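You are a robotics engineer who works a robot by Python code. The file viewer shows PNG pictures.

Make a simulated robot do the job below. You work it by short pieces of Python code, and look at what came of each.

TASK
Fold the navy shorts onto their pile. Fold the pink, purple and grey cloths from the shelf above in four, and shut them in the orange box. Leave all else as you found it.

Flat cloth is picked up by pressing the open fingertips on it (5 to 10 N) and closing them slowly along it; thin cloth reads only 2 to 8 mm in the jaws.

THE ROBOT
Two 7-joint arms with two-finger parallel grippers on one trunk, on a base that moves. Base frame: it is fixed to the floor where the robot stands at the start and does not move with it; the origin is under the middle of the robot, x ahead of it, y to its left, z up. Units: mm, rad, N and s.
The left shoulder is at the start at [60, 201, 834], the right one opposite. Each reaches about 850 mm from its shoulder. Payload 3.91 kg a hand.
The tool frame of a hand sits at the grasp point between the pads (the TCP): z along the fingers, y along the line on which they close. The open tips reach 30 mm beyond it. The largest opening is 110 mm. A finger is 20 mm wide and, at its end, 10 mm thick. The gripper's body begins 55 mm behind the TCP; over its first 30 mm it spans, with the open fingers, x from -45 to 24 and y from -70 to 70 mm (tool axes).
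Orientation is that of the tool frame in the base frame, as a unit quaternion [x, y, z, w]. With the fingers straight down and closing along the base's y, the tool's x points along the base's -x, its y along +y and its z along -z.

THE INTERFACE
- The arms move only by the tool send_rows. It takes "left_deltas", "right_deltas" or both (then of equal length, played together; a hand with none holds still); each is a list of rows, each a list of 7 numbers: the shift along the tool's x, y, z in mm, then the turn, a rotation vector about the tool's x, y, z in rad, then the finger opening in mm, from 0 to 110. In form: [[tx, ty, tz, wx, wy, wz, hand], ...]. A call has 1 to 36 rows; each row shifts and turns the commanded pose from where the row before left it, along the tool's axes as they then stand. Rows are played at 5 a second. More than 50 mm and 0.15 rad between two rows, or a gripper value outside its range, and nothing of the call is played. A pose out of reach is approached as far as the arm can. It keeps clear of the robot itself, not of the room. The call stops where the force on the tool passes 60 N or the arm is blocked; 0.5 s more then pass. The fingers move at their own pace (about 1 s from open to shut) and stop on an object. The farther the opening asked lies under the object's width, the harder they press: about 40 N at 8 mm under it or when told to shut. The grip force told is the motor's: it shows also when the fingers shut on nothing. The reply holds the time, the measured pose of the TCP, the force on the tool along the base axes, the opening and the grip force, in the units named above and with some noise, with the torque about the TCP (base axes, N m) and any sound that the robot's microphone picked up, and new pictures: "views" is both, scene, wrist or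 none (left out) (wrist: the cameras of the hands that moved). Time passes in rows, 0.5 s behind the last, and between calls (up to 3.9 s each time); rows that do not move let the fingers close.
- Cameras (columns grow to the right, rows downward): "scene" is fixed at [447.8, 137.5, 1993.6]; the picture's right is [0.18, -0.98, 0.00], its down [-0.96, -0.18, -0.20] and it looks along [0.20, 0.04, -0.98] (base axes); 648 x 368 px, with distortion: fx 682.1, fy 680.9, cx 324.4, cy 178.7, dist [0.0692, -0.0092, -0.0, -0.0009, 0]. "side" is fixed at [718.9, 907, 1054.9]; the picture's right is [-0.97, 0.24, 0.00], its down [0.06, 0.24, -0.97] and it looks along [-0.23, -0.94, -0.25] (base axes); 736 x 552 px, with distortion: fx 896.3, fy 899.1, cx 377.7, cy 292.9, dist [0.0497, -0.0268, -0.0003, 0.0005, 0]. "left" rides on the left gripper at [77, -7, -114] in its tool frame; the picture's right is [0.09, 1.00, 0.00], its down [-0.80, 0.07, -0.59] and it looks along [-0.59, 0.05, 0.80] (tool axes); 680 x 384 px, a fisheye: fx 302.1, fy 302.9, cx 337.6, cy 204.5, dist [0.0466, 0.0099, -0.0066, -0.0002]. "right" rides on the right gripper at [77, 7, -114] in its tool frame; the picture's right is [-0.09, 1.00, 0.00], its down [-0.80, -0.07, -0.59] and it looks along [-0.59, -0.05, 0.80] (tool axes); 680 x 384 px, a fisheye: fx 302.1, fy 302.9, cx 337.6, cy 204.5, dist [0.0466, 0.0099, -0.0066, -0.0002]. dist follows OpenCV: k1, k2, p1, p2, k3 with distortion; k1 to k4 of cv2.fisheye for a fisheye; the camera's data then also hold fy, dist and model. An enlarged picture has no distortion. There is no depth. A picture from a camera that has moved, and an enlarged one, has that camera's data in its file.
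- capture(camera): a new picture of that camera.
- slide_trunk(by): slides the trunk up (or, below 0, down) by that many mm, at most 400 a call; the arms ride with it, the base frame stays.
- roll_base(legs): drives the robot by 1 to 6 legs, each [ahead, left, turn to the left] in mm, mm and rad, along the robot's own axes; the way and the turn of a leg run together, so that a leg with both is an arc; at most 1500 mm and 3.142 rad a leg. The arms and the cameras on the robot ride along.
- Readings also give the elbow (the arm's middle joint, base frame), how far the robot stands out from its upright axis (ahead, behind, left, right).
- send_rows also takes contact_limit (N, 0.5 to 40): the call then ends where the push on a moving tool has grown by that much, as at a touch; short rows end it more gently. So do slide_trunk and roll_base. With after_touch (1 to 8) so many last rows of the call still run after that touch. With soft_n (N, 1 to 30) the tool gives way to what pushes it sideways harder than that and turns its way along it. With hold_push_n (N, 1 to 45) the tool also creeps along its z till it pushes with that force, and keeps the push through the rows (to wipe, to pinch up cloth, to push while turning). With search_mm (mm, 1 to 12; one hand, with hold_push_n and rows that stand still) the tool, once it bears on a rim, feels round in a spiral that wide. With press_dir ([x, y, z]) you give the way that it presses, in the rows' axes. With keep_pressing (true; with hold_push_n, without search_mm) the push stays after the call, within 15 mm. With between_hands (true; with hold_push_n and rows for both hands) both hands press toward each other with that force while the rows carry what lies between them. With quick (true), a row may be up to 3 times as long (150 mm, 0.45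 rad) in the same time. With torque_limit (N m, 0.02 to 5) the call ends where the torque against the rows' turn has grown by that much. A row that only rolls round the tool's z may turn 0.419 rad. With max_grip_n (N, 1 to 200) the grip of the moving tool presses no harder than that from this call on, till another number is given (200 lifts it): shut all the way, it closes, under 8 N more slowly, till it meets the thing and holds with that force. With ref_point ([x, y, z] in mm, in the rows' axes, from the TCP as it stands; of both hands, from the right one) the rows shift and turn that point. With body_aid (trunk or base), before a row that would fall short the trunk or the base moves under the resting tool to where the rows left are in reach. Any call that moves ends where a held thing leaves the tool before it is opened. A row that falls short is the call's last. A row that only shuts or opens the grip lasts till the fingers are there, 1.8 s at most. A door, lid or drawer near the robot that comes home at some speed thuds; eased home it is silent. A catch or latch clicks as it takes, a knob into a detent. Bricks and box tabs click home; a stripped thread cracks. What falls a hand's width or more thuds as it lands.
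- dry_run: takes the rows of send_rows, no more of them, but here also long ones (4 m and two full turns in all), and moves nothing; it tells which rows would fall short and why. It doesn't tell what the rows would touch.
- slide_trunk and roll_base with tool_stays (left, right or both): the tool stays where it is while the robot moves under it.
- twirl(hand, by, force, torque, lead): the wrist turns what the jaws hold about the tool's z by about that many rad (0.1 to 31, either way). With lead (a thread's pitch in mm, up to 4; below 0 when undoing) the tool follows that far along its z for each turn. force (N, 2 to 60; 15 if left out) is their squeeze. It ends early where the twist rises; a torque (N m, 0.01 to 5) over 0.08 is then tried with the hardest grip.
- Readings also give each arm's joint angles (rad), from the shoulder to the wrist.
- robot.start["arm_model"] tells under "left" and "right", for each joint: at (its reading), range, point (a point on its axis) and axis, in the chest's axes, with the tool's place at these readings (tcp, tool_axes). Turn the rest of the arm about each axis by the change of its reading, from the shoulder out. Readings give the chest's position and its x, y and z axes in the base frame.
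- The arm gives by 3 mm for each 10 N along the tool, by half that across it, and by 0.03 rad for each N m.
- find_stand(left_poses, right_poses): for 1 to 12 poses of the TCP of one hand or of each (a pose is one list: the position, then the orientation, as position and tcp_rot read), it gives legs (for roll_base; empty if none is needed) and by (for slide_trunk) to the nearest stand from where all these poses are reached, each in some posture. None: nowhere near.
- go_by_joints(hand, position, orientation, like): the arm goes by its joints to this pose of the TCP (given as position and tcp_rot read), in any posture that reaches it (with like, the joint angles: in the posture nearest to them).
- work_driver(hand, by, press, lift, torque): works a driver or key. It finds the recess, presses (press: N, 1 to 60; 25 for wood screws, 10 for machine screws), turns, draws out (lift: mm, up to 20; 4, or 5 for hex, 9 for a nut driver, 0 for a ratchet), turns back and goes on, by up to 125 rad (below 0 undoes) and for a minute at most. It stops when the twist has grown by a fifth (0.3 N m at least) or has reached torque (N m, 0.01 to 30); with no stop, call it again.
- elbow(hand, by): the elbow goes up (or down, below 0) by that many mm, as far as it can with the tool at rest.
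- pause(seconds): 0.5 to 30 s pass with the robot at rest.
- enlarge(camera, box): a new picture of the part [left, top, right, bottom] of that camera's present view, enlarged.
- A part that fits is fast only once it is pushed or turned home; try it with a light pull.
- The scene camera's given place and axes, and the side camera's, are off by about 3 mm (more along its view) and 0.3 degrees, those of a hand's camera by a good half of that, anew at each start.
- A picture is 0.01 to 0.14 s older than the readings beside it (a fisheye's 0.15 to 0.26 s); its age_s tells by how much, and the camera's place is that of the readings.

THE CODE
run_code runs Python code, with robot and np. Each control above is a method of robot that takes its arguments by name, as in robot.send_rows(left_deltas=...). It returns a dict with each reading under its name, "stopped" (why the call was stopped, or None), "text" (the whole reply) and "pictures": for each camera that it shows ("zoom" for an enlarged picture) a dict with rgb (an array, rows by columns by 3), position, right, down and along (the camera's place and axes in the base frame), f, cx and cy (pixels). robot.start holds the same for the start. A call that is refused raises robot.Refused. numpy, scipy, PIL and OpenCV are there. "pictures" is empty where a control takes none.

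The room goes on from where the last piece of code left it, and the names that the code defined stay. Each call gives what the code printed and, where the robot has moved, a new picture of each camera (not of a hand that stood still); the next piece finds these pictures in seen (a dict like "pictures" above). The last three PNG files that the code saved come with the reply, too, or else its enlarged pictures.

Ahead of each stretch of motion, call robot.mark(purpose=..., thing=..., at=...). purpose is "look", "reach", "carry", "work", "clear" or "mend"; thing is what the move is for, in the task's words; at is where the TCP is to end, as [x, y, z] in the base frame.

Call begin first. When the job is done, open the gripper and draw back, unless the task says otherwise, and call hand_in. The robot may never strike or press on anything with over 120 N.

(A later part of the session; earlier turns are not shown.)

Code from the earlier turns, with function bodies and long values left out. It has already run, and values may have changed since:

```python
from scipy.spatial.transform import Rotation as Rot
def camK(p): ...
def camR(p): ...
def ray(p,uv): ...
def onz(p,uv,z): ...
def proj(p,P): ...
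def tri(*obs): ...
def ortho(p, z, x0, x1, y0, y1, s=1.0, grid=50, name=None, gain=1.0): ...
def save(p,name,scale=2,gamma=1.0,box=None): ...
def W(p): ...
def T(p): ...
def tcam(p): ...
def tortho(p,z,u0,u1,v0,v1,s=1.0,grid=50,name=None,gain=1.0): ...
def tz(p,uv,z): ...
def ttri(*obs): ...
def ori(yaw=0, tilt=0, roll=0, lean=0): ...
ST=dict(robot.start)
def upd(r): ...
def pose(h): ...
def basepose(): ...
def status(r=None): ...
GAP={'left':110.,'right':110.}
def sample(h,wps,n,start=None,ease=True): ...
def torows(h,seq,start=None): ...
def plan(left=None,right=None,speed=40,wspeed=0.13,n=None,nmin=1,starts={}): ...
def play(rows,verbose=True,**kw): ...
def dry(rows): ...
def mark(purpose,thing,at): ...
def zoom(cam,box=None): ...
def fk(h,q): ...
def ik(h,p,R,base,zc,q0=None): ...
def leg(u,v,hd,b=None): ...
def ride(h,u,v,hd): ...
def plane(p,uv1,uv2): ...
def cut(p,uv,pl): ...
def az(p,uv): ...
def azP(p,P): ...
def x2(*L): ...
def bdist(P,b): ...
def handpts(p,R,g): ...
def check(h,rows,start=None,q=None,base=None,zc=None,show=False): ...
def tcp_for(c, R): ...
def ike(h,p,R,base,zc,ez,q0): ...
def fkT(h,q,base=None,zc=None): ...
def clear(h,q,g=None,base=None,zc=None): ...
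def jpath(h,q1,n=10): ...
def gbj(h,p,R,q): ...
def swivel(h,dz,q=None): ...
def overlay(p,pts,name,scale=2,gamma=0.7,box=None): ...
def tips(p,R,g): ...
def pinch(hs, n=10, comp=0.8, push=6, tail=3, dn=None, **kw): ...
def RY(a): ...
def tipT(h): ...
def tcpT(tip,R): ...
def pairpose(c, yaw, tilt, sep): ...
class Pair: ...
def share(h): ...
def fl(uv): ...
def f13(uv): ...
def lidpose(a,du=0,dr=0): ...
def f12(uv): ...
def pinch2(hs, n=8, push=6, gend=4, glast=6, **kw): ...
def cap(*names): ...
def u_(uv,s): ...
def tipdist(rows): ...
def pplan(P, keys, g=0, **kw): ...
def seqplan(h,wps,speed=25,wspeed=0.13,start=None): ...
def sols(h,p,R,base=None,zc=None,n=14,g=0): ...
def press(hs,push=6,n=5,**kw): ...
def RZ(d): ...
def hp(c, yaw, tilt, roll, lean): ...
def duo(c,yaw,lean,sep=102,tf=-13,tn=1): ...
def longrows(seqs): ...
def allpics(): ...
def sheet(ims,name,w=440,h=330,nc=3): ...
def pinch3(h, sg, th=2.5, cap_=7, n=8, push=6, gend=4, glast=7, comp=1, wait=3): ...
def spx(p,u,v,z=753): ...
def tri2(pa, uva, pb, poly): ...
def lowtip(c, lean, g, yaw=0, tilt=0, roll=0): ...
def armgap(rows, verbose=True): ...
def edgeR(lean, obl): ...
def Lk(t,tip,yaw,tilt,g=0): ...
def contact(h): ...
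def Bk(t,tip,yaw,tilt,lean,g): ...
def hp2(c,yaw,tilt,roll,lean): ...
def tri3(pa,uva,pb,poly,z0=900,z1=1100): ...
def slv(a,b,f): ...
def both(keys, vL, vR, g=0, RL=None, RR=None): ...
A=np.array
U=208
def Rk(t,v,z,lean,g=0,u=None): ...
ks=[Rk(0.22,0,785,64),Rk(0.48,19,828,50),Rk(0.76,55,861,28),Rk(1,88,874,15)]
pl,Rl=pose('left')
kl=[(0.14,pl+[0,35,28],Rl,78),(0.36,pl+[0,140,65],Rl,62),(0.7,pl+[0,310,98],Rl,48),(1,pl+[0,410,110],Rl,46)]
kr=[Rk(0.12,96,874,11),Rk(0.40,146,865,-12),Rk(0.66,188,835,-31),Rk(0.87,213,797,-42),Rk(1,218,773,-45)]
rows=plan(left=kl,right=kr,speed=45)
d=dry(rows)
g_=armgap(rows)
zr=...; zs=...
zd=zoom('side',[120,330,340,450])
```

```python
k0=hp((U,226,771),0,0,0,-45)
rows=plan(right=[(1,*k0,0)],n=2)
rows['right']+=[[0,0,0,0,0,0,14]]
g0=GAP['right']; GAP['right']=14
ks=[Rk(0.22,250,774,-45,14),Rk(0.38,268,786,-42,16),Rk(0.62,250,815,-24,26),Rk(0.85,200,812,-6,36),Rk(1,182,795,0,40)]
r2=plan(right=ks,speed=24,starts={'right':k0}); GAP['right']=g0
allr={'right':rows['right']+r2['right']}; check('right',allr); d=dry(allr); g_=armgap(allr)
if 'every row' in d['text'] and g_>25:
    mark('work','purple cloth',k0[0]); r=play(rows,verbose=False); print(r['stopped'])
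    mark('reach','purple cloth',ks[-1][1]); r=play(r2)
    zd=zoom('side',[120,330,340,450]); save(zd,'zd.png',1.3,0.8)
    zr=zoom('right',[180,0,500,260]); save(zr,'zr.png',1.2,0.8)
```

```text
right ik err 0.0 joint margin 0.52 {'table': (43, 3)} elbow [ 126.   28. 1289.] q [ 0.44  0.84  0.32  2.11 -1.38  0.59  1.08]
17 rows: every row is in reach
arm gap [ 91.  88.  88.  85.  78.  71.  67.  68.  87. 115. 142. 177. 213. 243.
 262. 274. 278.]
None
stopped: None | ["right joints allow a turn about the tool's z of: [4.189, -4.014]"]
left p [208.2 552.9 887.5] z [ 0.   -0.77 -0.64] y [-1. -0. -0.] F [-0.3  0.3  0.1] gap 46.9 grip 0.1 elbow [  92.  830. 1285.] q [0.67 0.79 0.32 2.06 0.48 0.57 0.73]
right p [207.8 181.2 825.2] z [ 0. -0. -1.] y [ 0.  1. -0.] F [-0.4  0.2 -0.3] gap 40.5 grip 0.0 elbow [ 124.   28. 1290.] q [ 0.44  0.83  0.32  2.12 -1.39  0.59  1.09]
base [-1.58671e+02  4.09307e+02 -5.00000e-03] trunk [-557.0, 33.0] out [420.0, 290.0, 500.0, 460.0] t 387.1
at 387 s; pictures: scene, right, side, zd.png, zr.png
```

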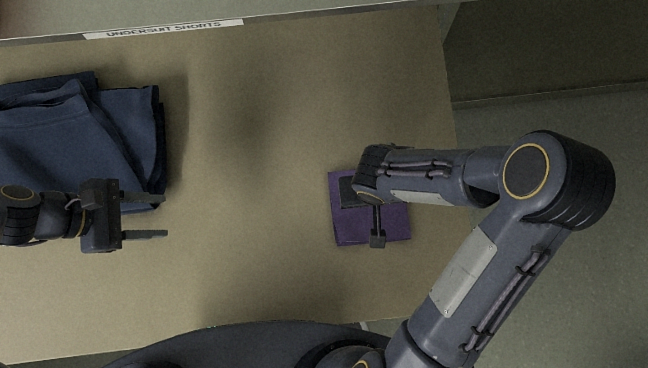

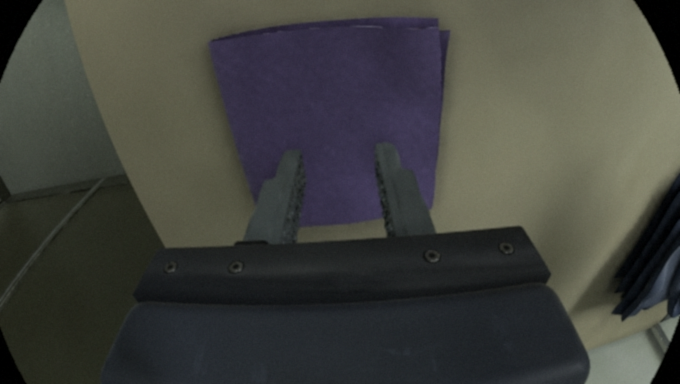

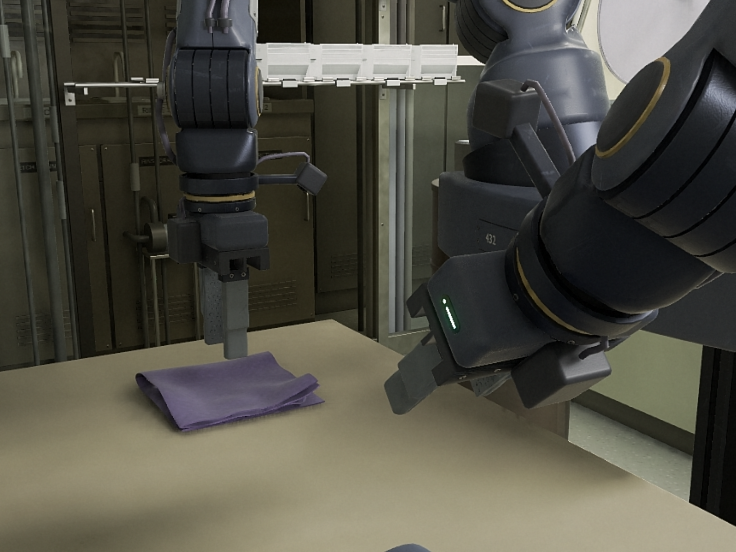

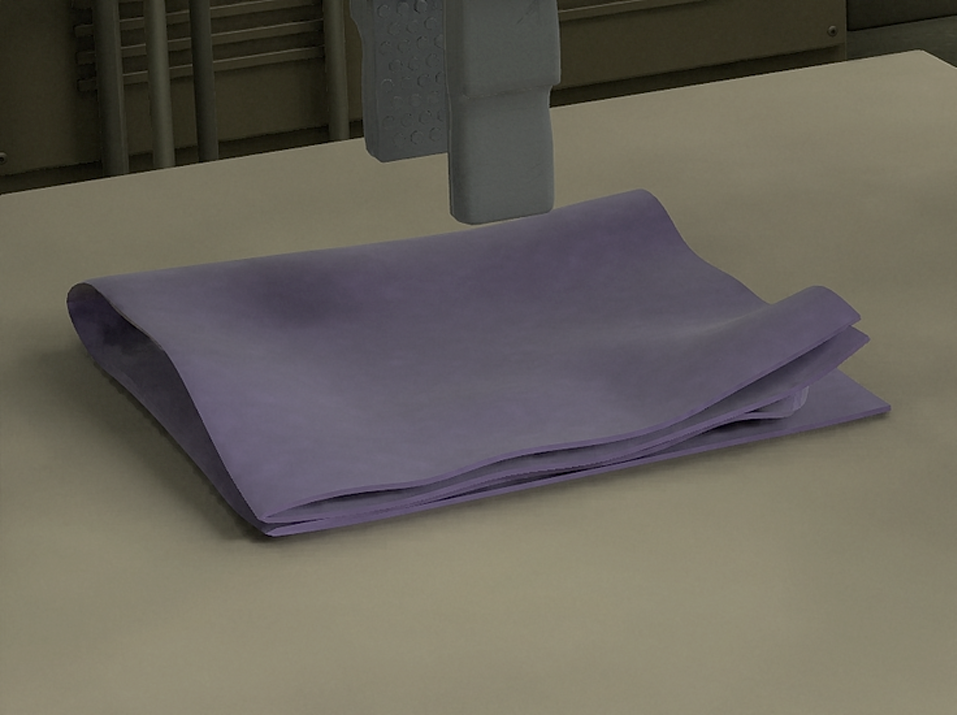

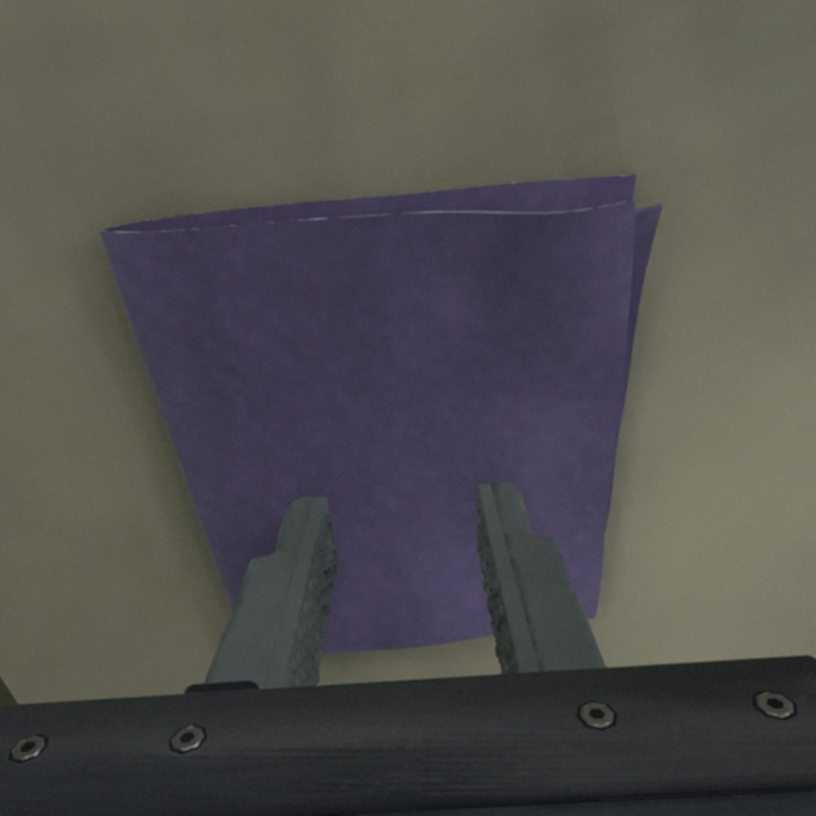

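```python
k=hp((208,181,762),0,0,0,0)
rows=plan(right=[(1,*k,40)],speed=16)
mark('reach','purple cloth',k[0]); play(rows,verbose=False)
r=press(['right'],5,n=4); print(tipT('right'))
p,R=pose('right'); e=p+[0,-141,0]
rows=plan(right=[(1,e,R,40)],speed=20); d=dry(rows)
if 'every row' in d['text'] and np.array(ST['right_ft_force'])[2]>2.5:
    mark('carry','purple cloth',e); r=play(rows,hold_push_n=5,press_dir=[0,0,1]); print(tipT('right'))
    pc=spx(seen['scene'],207,30); zs=zoom('scene',[pc[0]-90,pc[1]-60,pc[0]+90,pc[1]+60]); save(zs,'zs.png',1.3,0.6)
    zr=zoom('right',[140,0,540,260]); save(zr,'zr.png',1.2,0.8)
```

```text
stopped: None | ["right joints allow a turn about the tool's z of: [4.363, -4.189]"]
left p [208.1 552.8 887.6] z [ 0.   -0.77 -0.64] y [-1. -0. -0.] F [-0.3  0.3  0.1] gap 46.9 grip 0.2 elbow [  92.  830. 1285.] q [0.67 0.79 0.32 2.06 0.48 0.57 0.73]
right p [207.5 181.2 785.5] z [-0.  0. -1.] y [0. 1. 0.] F [-0.3  0.2 -0.3] gap 37.7 grip 0.0 elbow [ 147.   32. 1259.] q [ 0.43  0.95  0.25  2.07 -1.52  0.53  1.19]
base [-1.58671e+02  4.09307e+02 -5.00000e-03] trunk [-557.0, 33.0] out [420.0, 290.0, 500.0, 450.0] t 389.5
[207.45883763 181.34611545 755.50030017]
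9 rows: every row is in reach
at 390 s; pictures: scene, right, side
```

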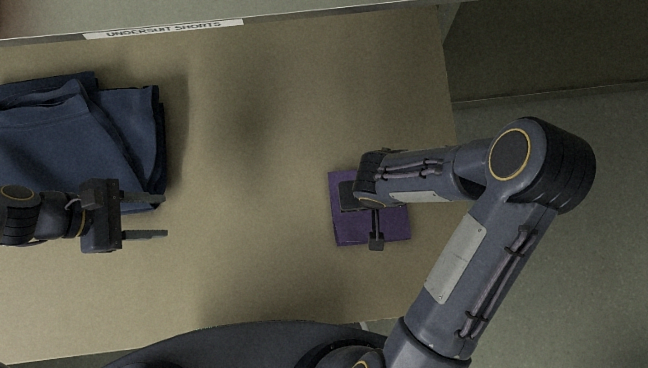

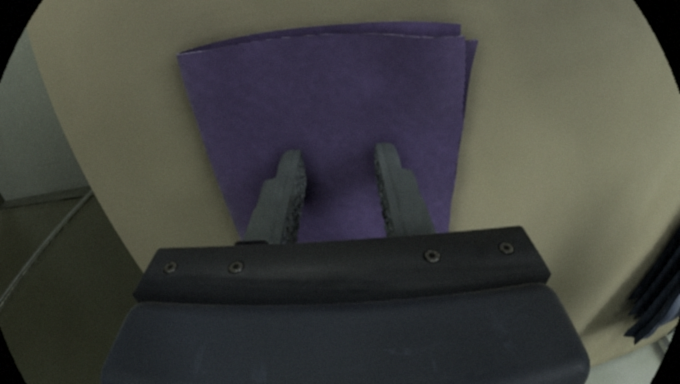

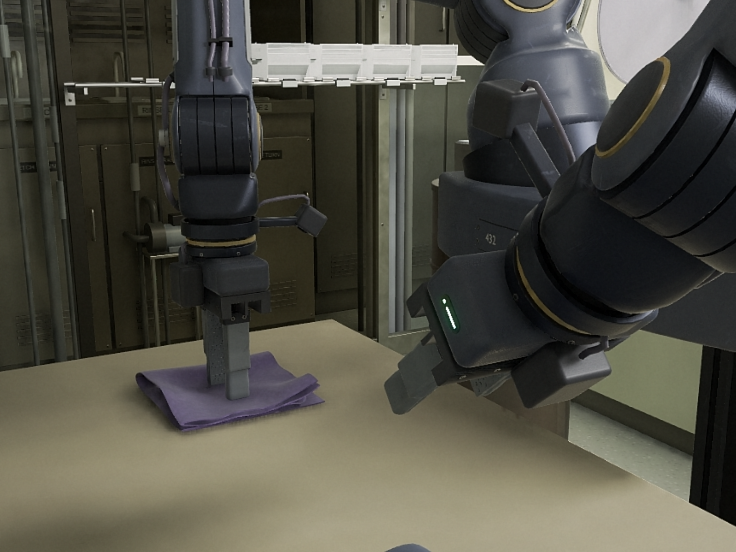

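```python
print(GAP)
r=press(['right'],5,n=3); print(tipT('right'))
p,R=pose('right'); e=p+[0,-141,0]
rows=plan(right=[(1,e,R,GAP['right'])],speed=20); d=dry(rows)
if 'every row' in d['text'] and np.array(ST['right_ft_force'])[2]>2.5:
    mark('carry','purple cloth',e); r=play(rows,hold_push_n=5,press_dir=[0,0,1]); print(tipT('right'))
    pc=spx(seen['scene'],207,30); zs=zoom('scene',[pc[0]-90,pc[1]-60,pc[0]+90,pc[1]+60]); save(zs,'zs.png',1.3,0.6)
    zr=zoom('right',[140,0,540,260]); save(zr,'zr.png',1.2,0.8)
```

```text
{'left': 46.0, 'right': 40.0}
stopped: None | ["right joints allow a turn about the tool's z of: [4.363, -4.189]"]
left p [208.1 553.  887.6] z [ 0.   -0.77 -0.64] y [-1. -0. -0.] F [-0.3  0.5  0.1] gap 46.9 grip 0.1 elbow [  92.  830. 1285.] q [0.67 0.79 0.32 2.06 0.48 0.57 0.73]
right p [207.2 181.4 783.5] z [-0.  0. -1.] y [0. 1. 0.] F [-0.2  0.7  6.9] gap 37.7 grip 1.4 elbow [ 148.   31. 1258.] q [ 0.42  0.96  0.25  2.07 -1.53  0.53  1.2 ]
base [-1.58671e+02  4.09307e+02 -5.00000e-03] trunk [-557.0, 33.0] out [420.0, 290.0, 500.0, 450.0] t 390.6
[207.20059691 181.52863046 753.50030017]
9 rows: every row is in reach
stopped: None | ["right joints allow a turn about the tool's z of: [4.538, -3.491]"]
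left p [208.1 552.8 887.6] z [ 0.   -0.77 -0.64] y [-1. -0. -0.] F [-0.4  0.3  0.1] gap 46.9 grip 0.0 elbow [  92.  830. 1284.] q [0.66 0.79 0.32 2.06 0.48 0.58 0.73]
right p [207.4  40.1 783.8] z [ 0.    0.01 -1.  ] y [0.   1.   0.01] F [-1.   1.6  4.8] gap 37.7 grip 0.1 elbow [  76.  -38. 1263.] q [ 0.78  0.84  0.26  1.93 -1.25  0.5   0.53]
base [-1.58671e+02  4.09307e+02 -5.00000e-03] trunk [-557.0, 33.0] out [430.0, 290.0, 500.0, 520.0] t 392.9
[207.40189309  40.29908868 753.80053954]
at 393 s; pictures: scene, right, side, zs.png, zr.png
```

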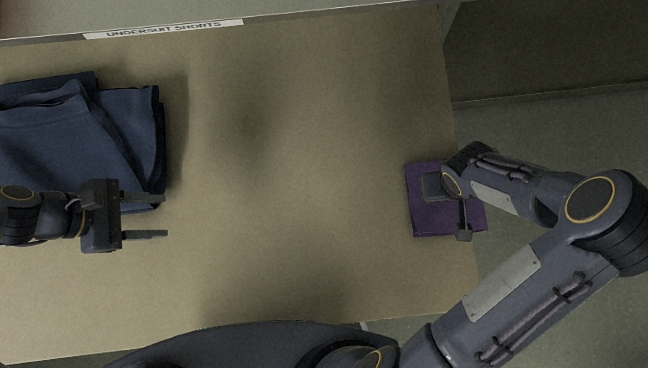

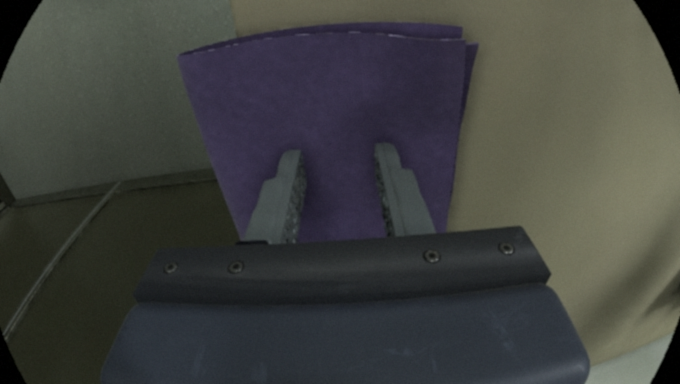

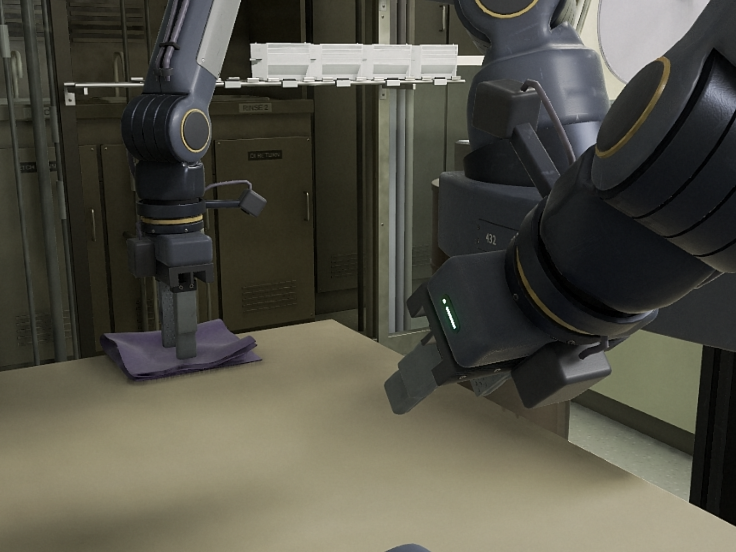

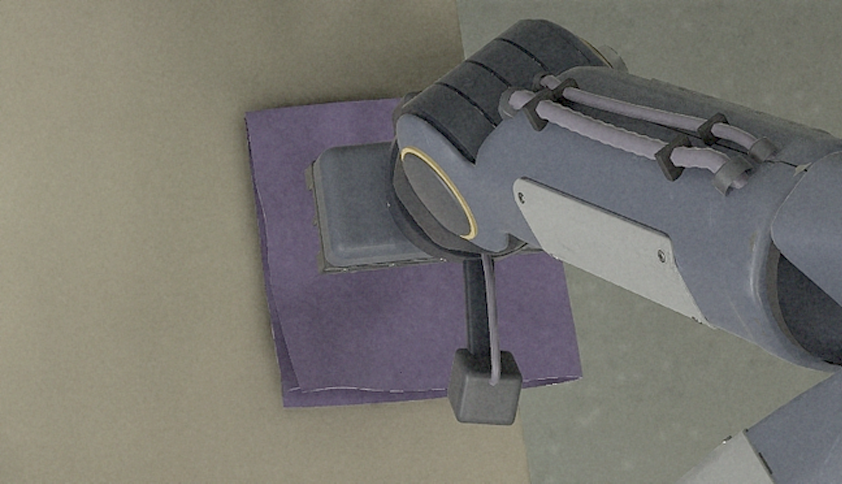

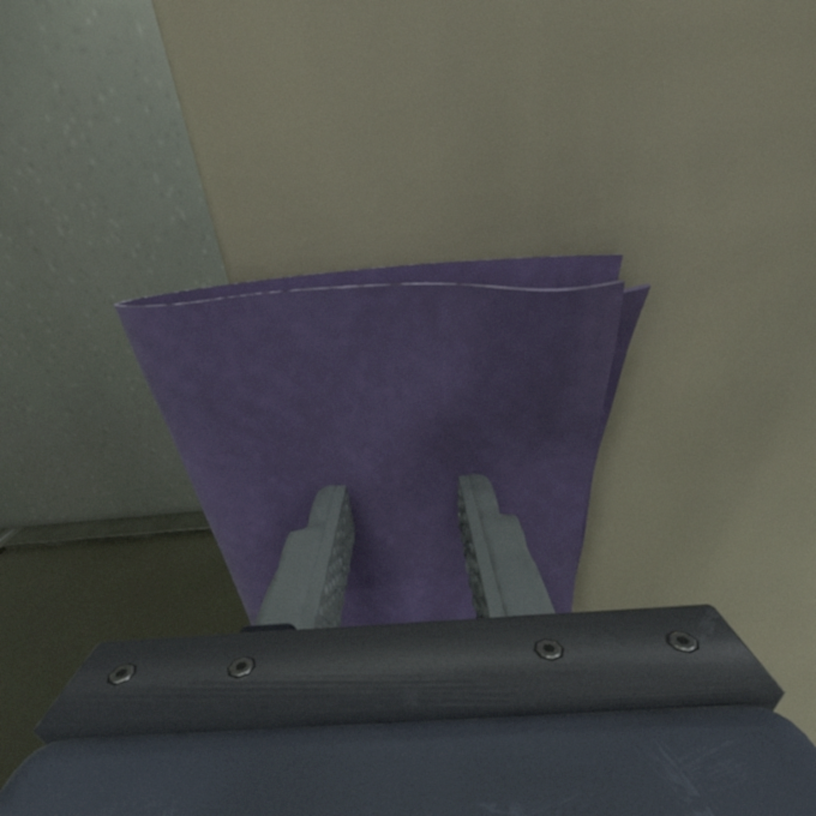

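```python
print(ttri((zs,A([582,377])/1.3),(zr,A([116,305])/1.2)), tz(zs,A([(283,406),(246,113)])/1.3,753))
RE=edgeR(73,25); zE=RE.apply([0,0,1]); cE=A([182,-8,748.])
def Ek(t,tip,lean,obl,g): R=edgeR(lean,obl); return (t,tcpT(tip,R),R,g)
ks=[Ek(0.16,(207,36,790),3,1,40),Ek(0.45,(190,-22,818),34,12,48),Ek(0.78,(160,-66,790),64,22,57),Ek(1,cE-58*zE,73,25,60)]
rows=plan(right=ks,speed=35); check('right',rows); d=dry(rows)
def tipclear(h,rows,box):
    p,R=pose(h); out=[]
    for r_ in rows[h]:
        p=p+R.apply(r_[:3]); R=R*Rot.from_rotvec(r_[3:6]); out.append(round(float(bdist(np.vstack(tips(p,R,r_[6])),box).min())))
    return out
tc=tipclear('right',rows,([139,-33,745],[278,108,773])); print(tc)
if 'every row' in d['text'] and min(tc[2:])>12:
    mark('reach','purple cloth',ks[-1][1]); r=play(rows)
    pc=spx(seen['scene'],207,0); zs=zoom('scene',[pc[0]-90,pc[1]-60,pc[0]+90,pc[1]+60]); save(zs,'zs.png',1.3,0.6)
    zr=zoom('right',[230,0,450,260]); save(zr,'zr.png',1.2,0.8)
```

```text
(array([139.1, -31.3, 753.1]), [0.2, 0.2]) [[140.7 105.5 753. ]
 [277.7 104.  753. ]]
right ik err 0.0 joint margin 0.46 {'table': (-20, 16)} elbow [-139. -115. 1018.] q [ 1.68  1.51  0.99  0.99 -0.23  1.55 -0.82]
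17 rows: every row is in reach
[0, 1, 13, 18, 22, 24, 26, 30, 32, 35, 39, 43, 42, 38, 31, 25, 22]
stopped: None | ["right joints allow a turn about the tool's z of: [4.363, -2.443]"]
left p [208.3 552.  887.7] z [ 0.   -0.77 -0.64] y [-1. -0. -0.] F [-0.3  0.3  0.1] gap 46.9 grip 0.0 elbow [  93.  830. 1284.] q [0.66 0.8  0.32 2.06 0.48 0.58 0.73]
right p [145.3 -84.5 769.1] z [ 0.42  0.87 -0.27] y [0.   0.3  0.95] F [0.2 0.3 0. ] gap 59.5 grip 0.1 elbow [-134. -117. 1025.] q [ 1.66  1.49  0.94  0.98 -0.19  1.54 -0.84]
base [-1.58671e+02  4.09307e+02 -5.00000e-03] trunk [-557.0, 33.0] out [420.0, 290.0, 500.0, 720.0] t 397.5
at 398 s; pictures: scene, right, side, zs.png, zr.png
```

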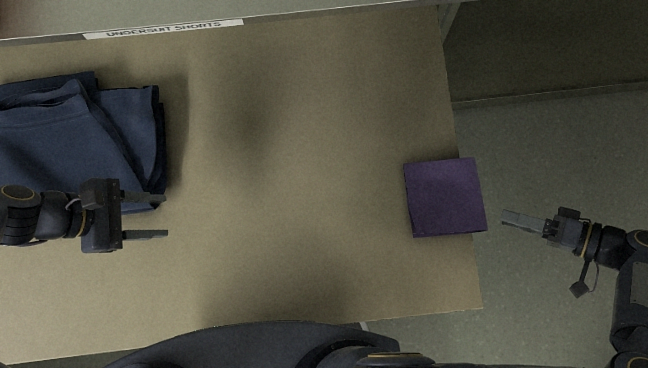

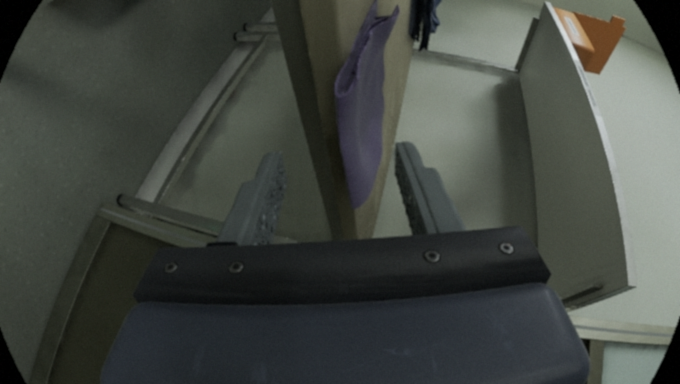

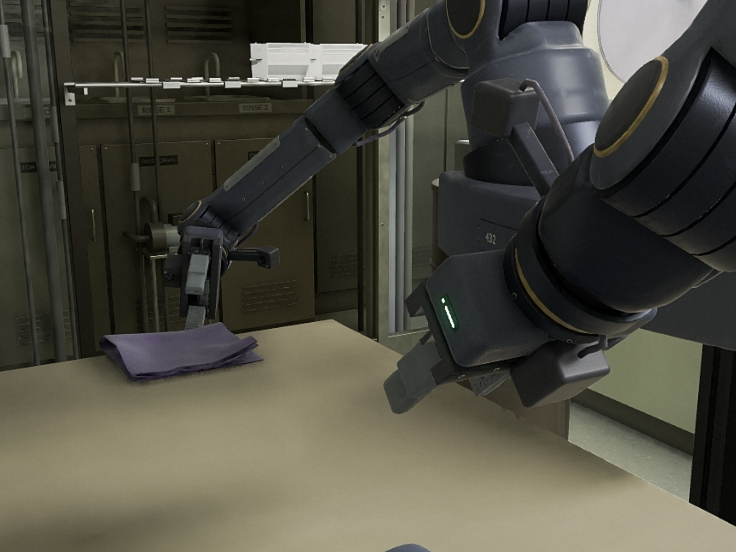

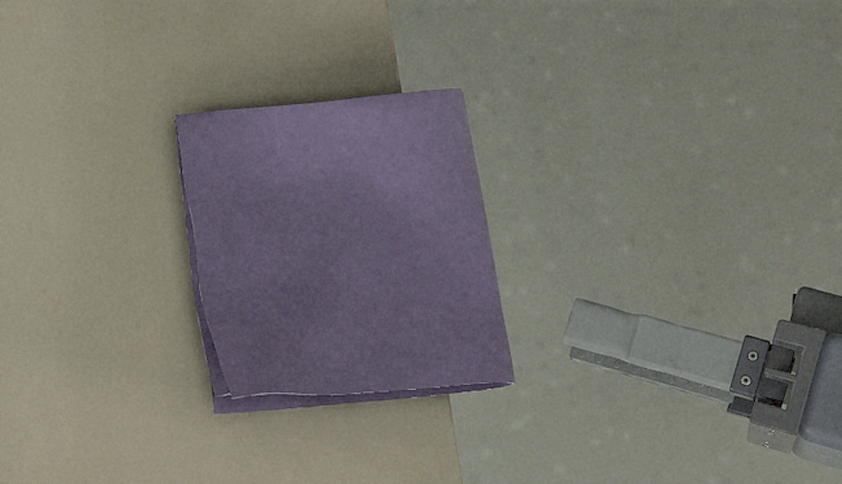

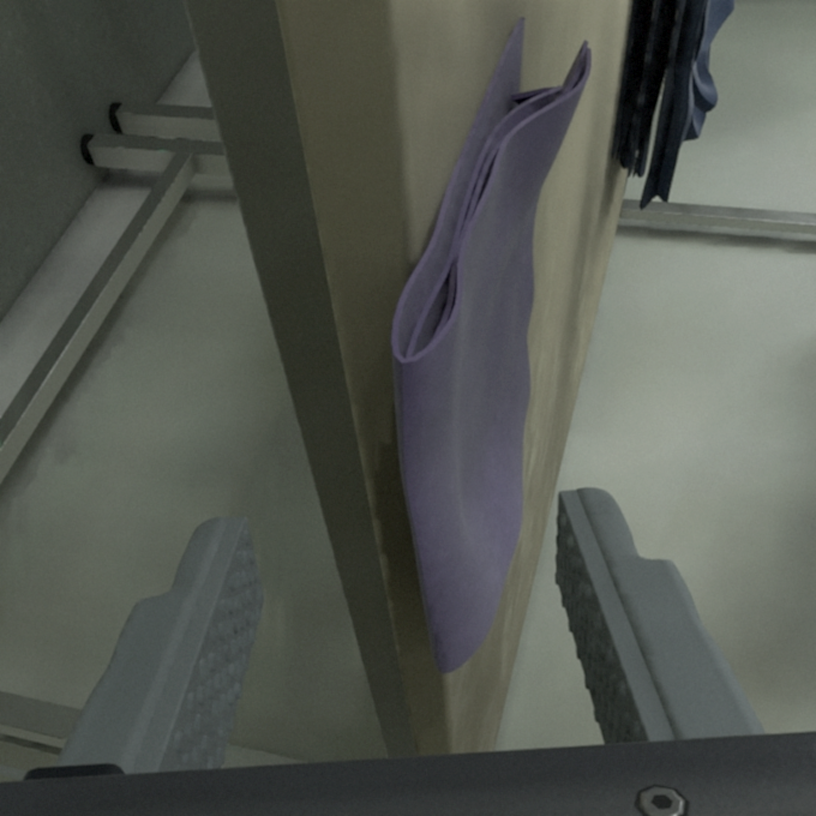

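```python
k=(tcpT(cE,RE),RE)
rows=plan(right=[(1,*k,56)],speed=20)
seq=[(tcpT(cE+A([0,-3,7])*f,RE),RE,56*(1-f)) for f in np.arange(1,6)/5]
rows['right']+=torows('right',seq,start=k)+[[0,0,0,0,0,0,0]]
print(tipclear('right',rows,([0,-1.5,720],[700,900,750]))); d=dry(rows)
if 'every row' in d['text']:
    mark('reach','purple cloth',seq[-1][0]); r=play(rows)
    zr=zoom('right',[230,0,450,260]); save(zr,'zr.png',1.0,0.8)
H=A([250,320,935.])
def Ok(t,tip,yaw,tilt,roll,g): R=ori(yaw,tilt,roll); return (t,tcpT(tip,R),R,g)
kr=[Ek(0.14,(181,-4,795),52,25,0),Ek(0.32,(184,28,848),24,25,0),Ek(0.5,(192,85,895),0,26,0),Ok(0.76,(222,215,928),48,27,0,0),Ok(1,H,90,27,0,0)]
kl=[Lk(0.5,(232,490,960),-90,42,47),Lk(1,H+[0,85,75],-90,33,47)]
rowsH=plan(left=kl,right=kr,speed=45); check('right',rowsH); check('left',rowsH); d=dry(rowsH); g_=armgap(rowsH)
```

```text
[49, 36, 21, 11, 10, 9, 8, 6, 7, 7]
10 rows: every row is in reach
stopped: None | ["right joints allow a turn about the tool's z of: [4.363, -2.618]"]
left p [208.2 552.2 887.7] z [ 0.   -0.77 -0.64] y [-1. -0. -0.] F [-0.2  0.5  0. ] gap 46.9 grip 0.0 elbow [  92.  830. 1284.] q [0.66 0.79 0.32 2.06 0.48 0.58 0.73]
right p [168.2 -36.4 764.4] z [ 0.43  0.87 -0.26] y [0.   0.29 0.96] F [-0.1  0.7  0.2] gap 4.4 grip 40.0 elbow [-138. -116. 1019.] q [ 1.67  1.5   0.96  1.16 -0.2   1.38 -0.81]
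base [-1.58671e+02  4.09307e+02 -5.00000e-03] trunk [-557.0, 33.0] out [420.0, 290.0, 500.0, 680.0] t 400.1
right ik err 0.0 joint margin 0.22 {'shelf': (87, 26), 'table': (-20, 0)} elbow [  83.   31. 1335.] q [ 0.45  0.65  0.63  2.   -0.43  0.63 -1.14]
left ik err 0.0 joint margin 0.57 {'shelf': (87, 25)} elbow [  60.  687. 1400.] q [-0.16  0.49  0.16  1.93  0.23  0.66  1.7 ]
27 rows: every row is in reach
arm gap [534. 531. 526. 520. 513. 503. 492. 472. 450. 427. 403. 377. 350. 329.
 312. 294. 276. 257. 237. 218. 199. 179. 155. 132. 108.  89.  81.]
at 400 s; pictures: scene, right, side, zr.png
```

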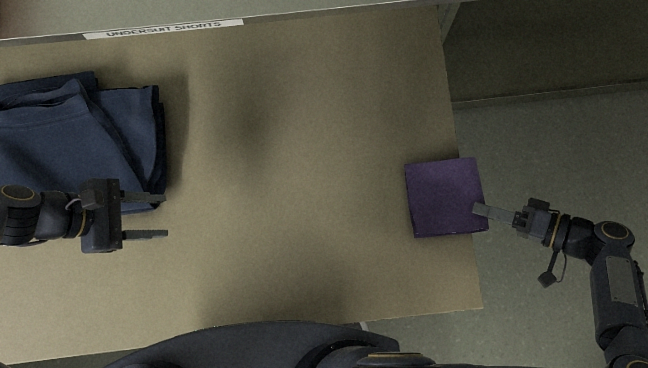

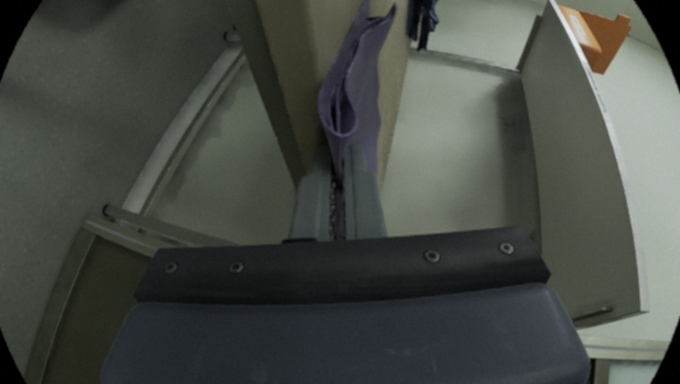

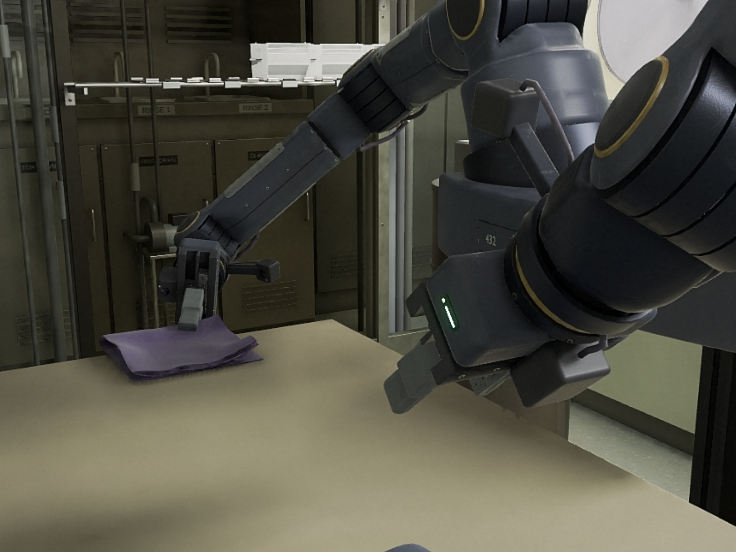

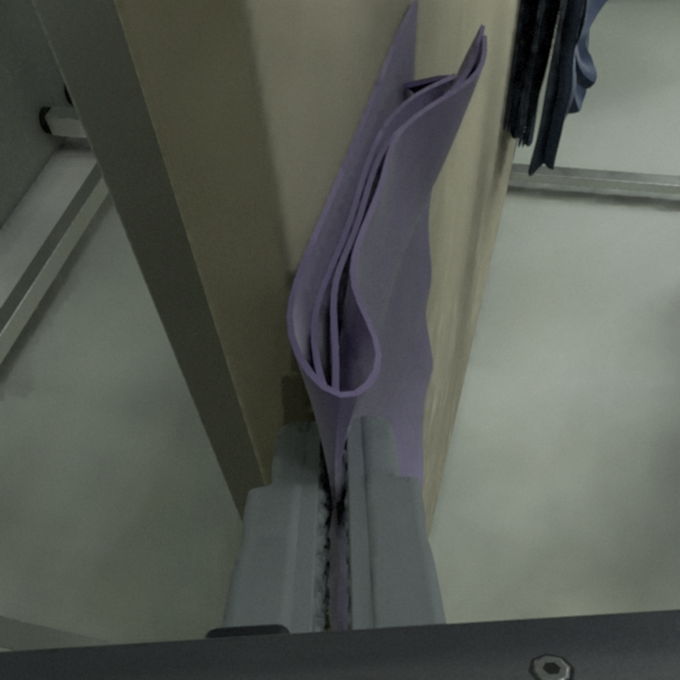

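```python
if 'every row' in d['text'] and g_>40:
    mark('carry','purple cloth',kr[-1][1]); r=play(rowsH)
    pc=proj(tcam(seen['side']),A([[250,345,880.]]))[0]; print(pc)
    zd=zoom('side',[pc[0]-150,pc[1]-150,pc[0]+150,pc[1]+150]); save(zd,'zd.png',1.1,0.8)
    zl=zoom('left',[200,0,480,240]); save(zl,'zl.png',1.1,0.8)
    zr=zoom('right',[200,0,480,260]); save(zr,'zr.png',1.1,0.8)
```

```text
stopped: None | ["left joints allow a turn about the tool's z of: [5.76, -1.92]", "right joints allow a turn about the tool's z of: [5.411, -2.443]"]
left p [ 250.5  422.5 1035. ] z [ 0.   -0.54 -0.84] y [-1.  0. -0.] F [-0.2  0.3  0. ] gap 46.9 grip 0.1 elbow [  57.  686. 1402.] q [-0.17  0.48  0.14  1.94  0.24  0.66  1.69]
right p [247.7 307.6 960.7] z [ 0.01  0.45 -0.89] y [-1.   -0.   -0.01] F [ 0.  -0.2 -0.5] gap 4.1 grip 40.3 elbow [  82.   13. 1318.] q [ 0.54  0.69  0.77  2.02 -0.59  0.65 -1.  ]
base [-1.58671e+02  4.09307e+02 -5.00000e-03] trunk [-557.0, 33.0] out [470.0, 290.0, 350.0, 470.0] t 406.9
[250.07213763 307.21161688]
at 407 s; pictures: scene, right, left, side, zd.png, zl.png, zr.png
```

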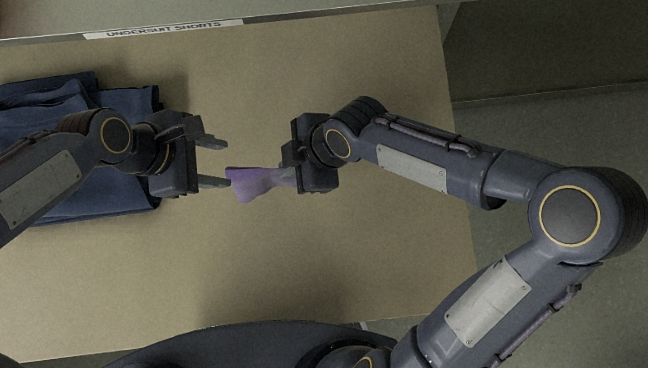

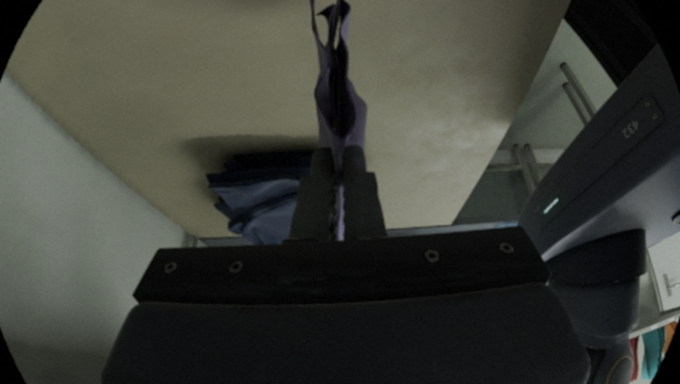

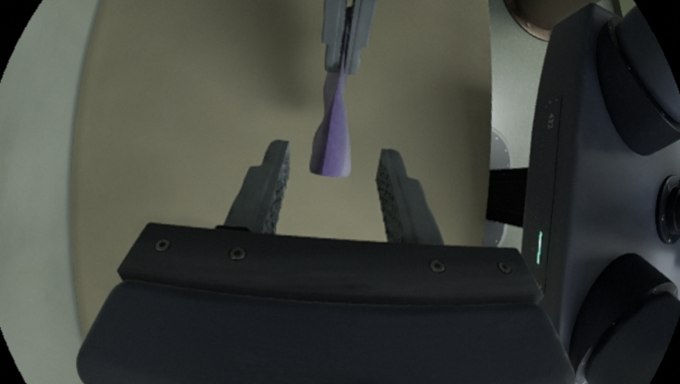

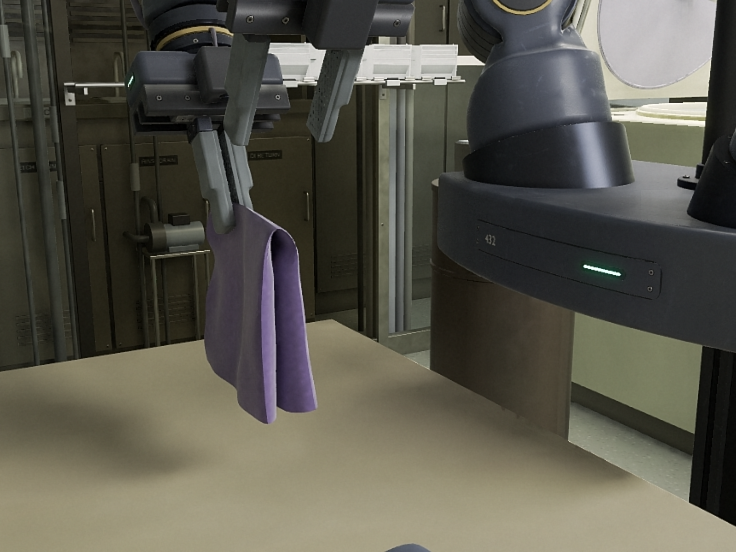

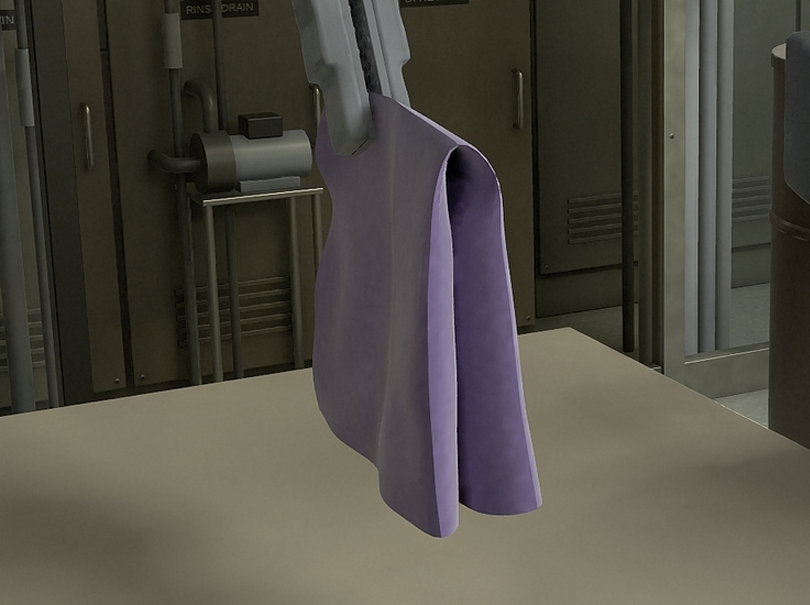

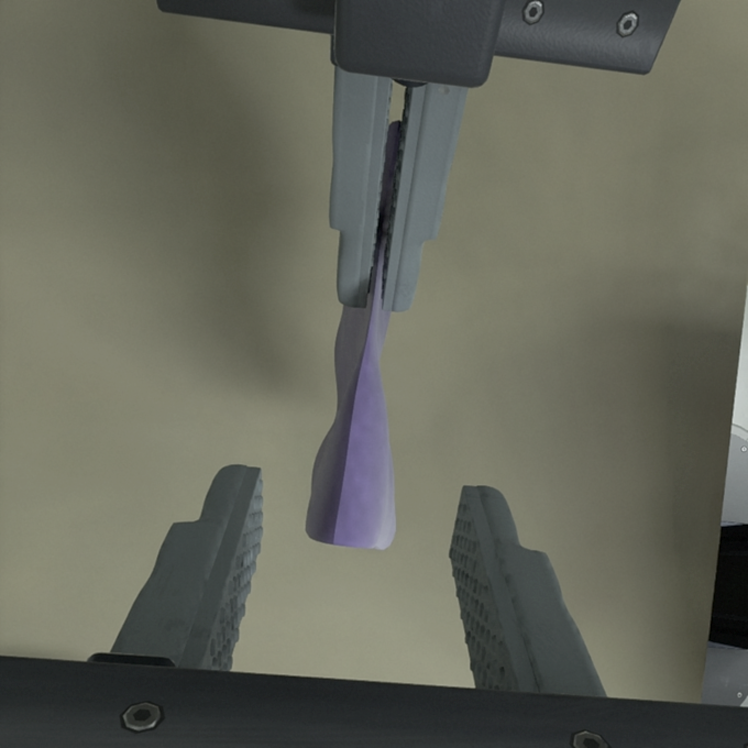

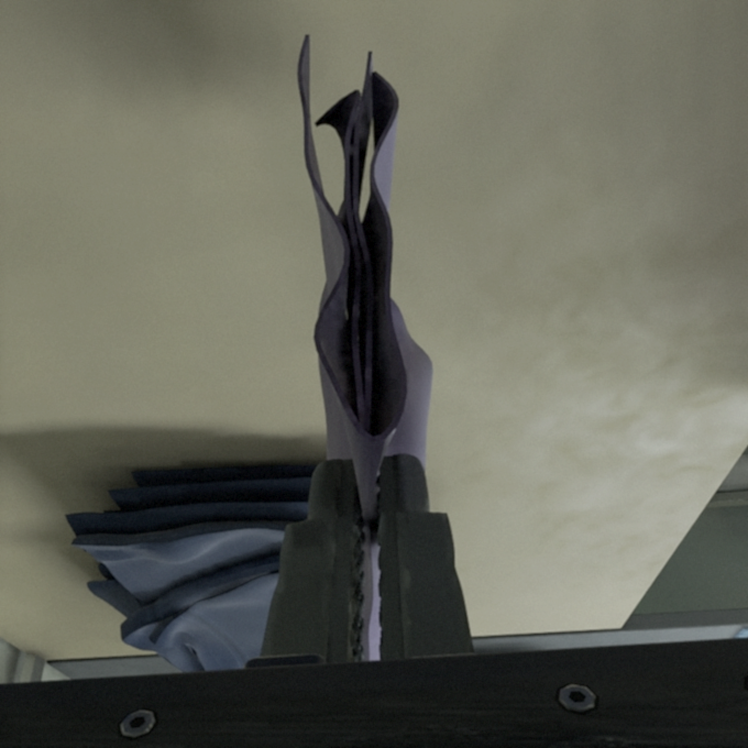

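```python
print(tipT('right'), ttri((zd,A([459,146])/1.1),(zl,A([334,544])/1.1)))
k=Lk(1,(249.5,347,931),-90,33,44)
rows=plan(left=[Lk(0.55,(249.5,368,966),-90,33,47),k],speed=26)
rows['left']+=[[0,0,0,0,0,0,0]]
d=dry(rows); g_=armgap(rows)
if 'every row' in d['text']:
    mark('reach','purple cloth',k[1]); r=play(rows)
    zd=zoom('side',[pc[0]-150,pc[1]-150,pc[0]+150,pc[1]+150]); save(zd,'zd.png',1.1,0.8)
```

```text
[247.95072887 321.11310618 933.91783494] (array([257.2, 414.4, 949.5]), [0.2, 0.2])
6 rows: every row is in reach
arm gap [73. 58. 37. 20. 15.  9.]
stopped: None | ["left joints allow a turn about the tool's z of: [5.934, -1.92]"]
left p [248.8 363.2 957. ] z [-0.   -0.54 -0.84] y [-1. -0.  0.] F [-0.7 -0.4  0.2] gap 4.8 grip 34.7 elbow [ 125.  642. 1363.] q [-0.24  0.75  0.16  1.92  0.27  0.41  1.68]
right p [247.9 307.7 960.9] z [ 0.01  0.45 -0.89] y [-1.   -0.   -0.01] F [ 0.6  0.7 -0.2] gap 4.1 grip 41.0 elbow [  82.   13. 1319.] q [ 0.54  0.69  0.77  2.02 -0.59  0.65 -1.  ]
base [-1.58671e+02  4.09307e+02 -5.00000e-03] trunk [-557.0, 33.0] out [470.0, 290.0, 300.0, 470.0] t 409.9
at 410 s; pictures: scene, left, side, zd.png
```

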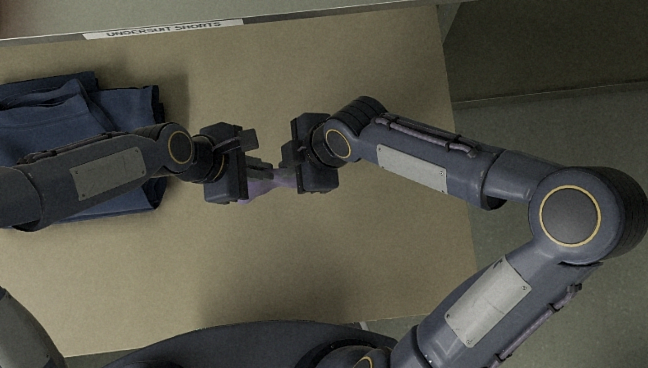

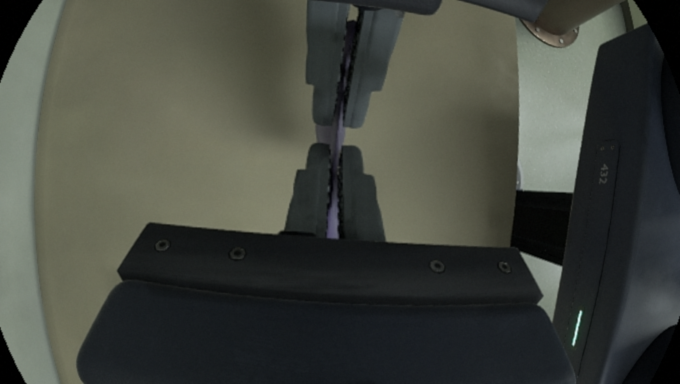

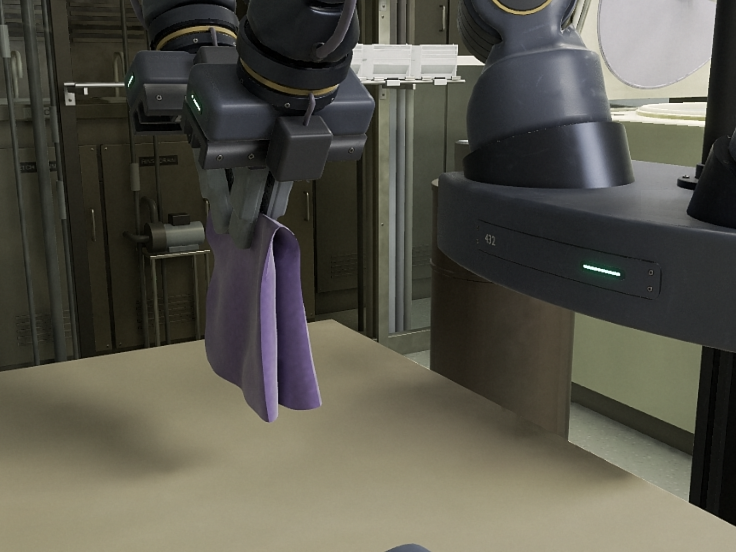

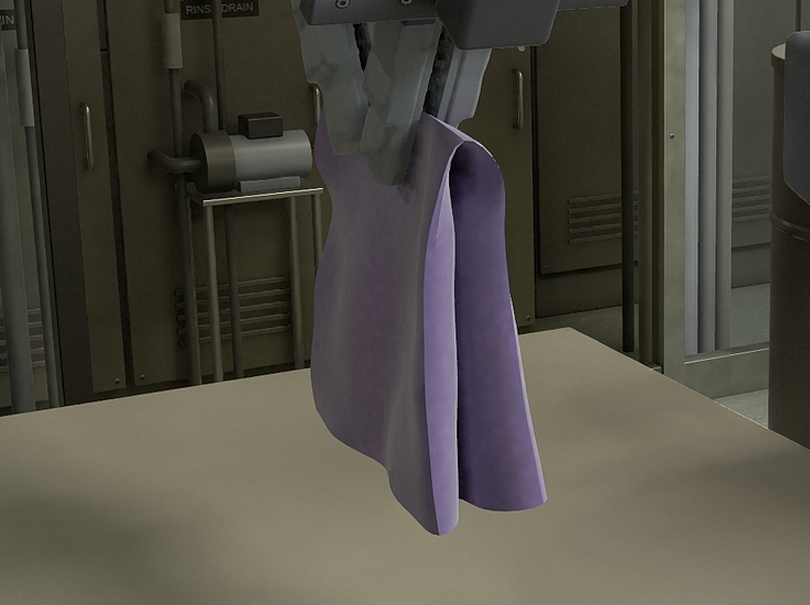

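```python
r0={'right':[[0,0,0,0,0,0,36]]}
g0=GAP['right']; GAP['right']=36
pr,Rr=pose('right'); tr=tipT('right')
kr=[Ok(0.10,tr+[0,-28,34],90,29,0,36),Ok(0.28,(235,225,970),92,50,0,36),Ok(0.55,(215,170,935),95,80,0,36),Ok(1,(215,170,935),95,80,0,36)]
tl=tipT('left')
kl=[Lk(0.05,tl+[0,1,1],-90,33),Lk(0.16,(262,372,975),-90,33),Lk(0.38,(298,440,1120),-88,33),Lk(0.62,(312,490,1285),-72,34),Lk(0.82,(390,545,1345),-42,36),Lk(1,(492,595,1345),-14,37)]
rows=plan(left=kl,right=kr,speed=45); check('right',rows); check('left',rows); d=dry(rows); g_=armgap(rows); GAP['right']=g0
if 'every row' in d['text'] and g_>5:
    mark('clear','purple cloth',pr); play(r0,verbose=False)
    mark('carry','purple cloth',kl[-1][1]); r=play(rows)
    zl=zoom('left'); save(zl,'zl.png',1.2,0.8)
```

```text
right ik err 0.0 joint margin 0.64 {'shelf': (88, 2)} elbow [ -43. -126. 1101.] q [ 1.39  1.26  1.09  1.61 -0.16  1.37 -1.96]
left ik err 0.0 joint margin 0.05 {'shelf': (35, 8), 'box': (73, 22)} elbow [  71.  641. 1403.] q [-0.39  0.58 -0.32  0.62 -0.07  1.37  2.95]
23 rows: every row is in reach
arm gap [ 18.  34.  52.  77. 112. 153. 194. 237. 282. 326. 369. 407. 436. 461.
 484. 508. 531. 550. 565. 580. 597. 613. 613.]
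stopped: None | ["left joints allow a turn about the tool's z of: [6.109, 0.0]", "right joints allow a turn about the tool's z of: [5.934, -1.745]"]
left p [ 473.9  602.2 1367.3] z [ 0.59 -0.15 -0.8 ] y [-0.24 -0.97  0.01] F [-0.2  0.3  0.1] gap 4.8 grip 34.3 elbow [  67.  654. 1404.] q [-0.34  0.55 -0.19  0.66 -0.16  1.35  2.99]
right p [218.1 139.5 940.5] z [-0.09  0.98 -0.17] y [-1.   -0.09  0.01] F [0.3 0.3 0.6] gap 36.0 grip 0.1 elbow [ -41. -125. 1107.] q [ 1.37  1.24  1.08  1.61 -0.14  1.38 -1.97]
base [-1.58671e+02  4.09307e+02 -5.00000e-03] trunk [-557.0, 33.0] out [660.0, 290.0, 310.0, 600.0] t 416.9
at 417 s; pictures: scene, right, left, side, zl.png
```

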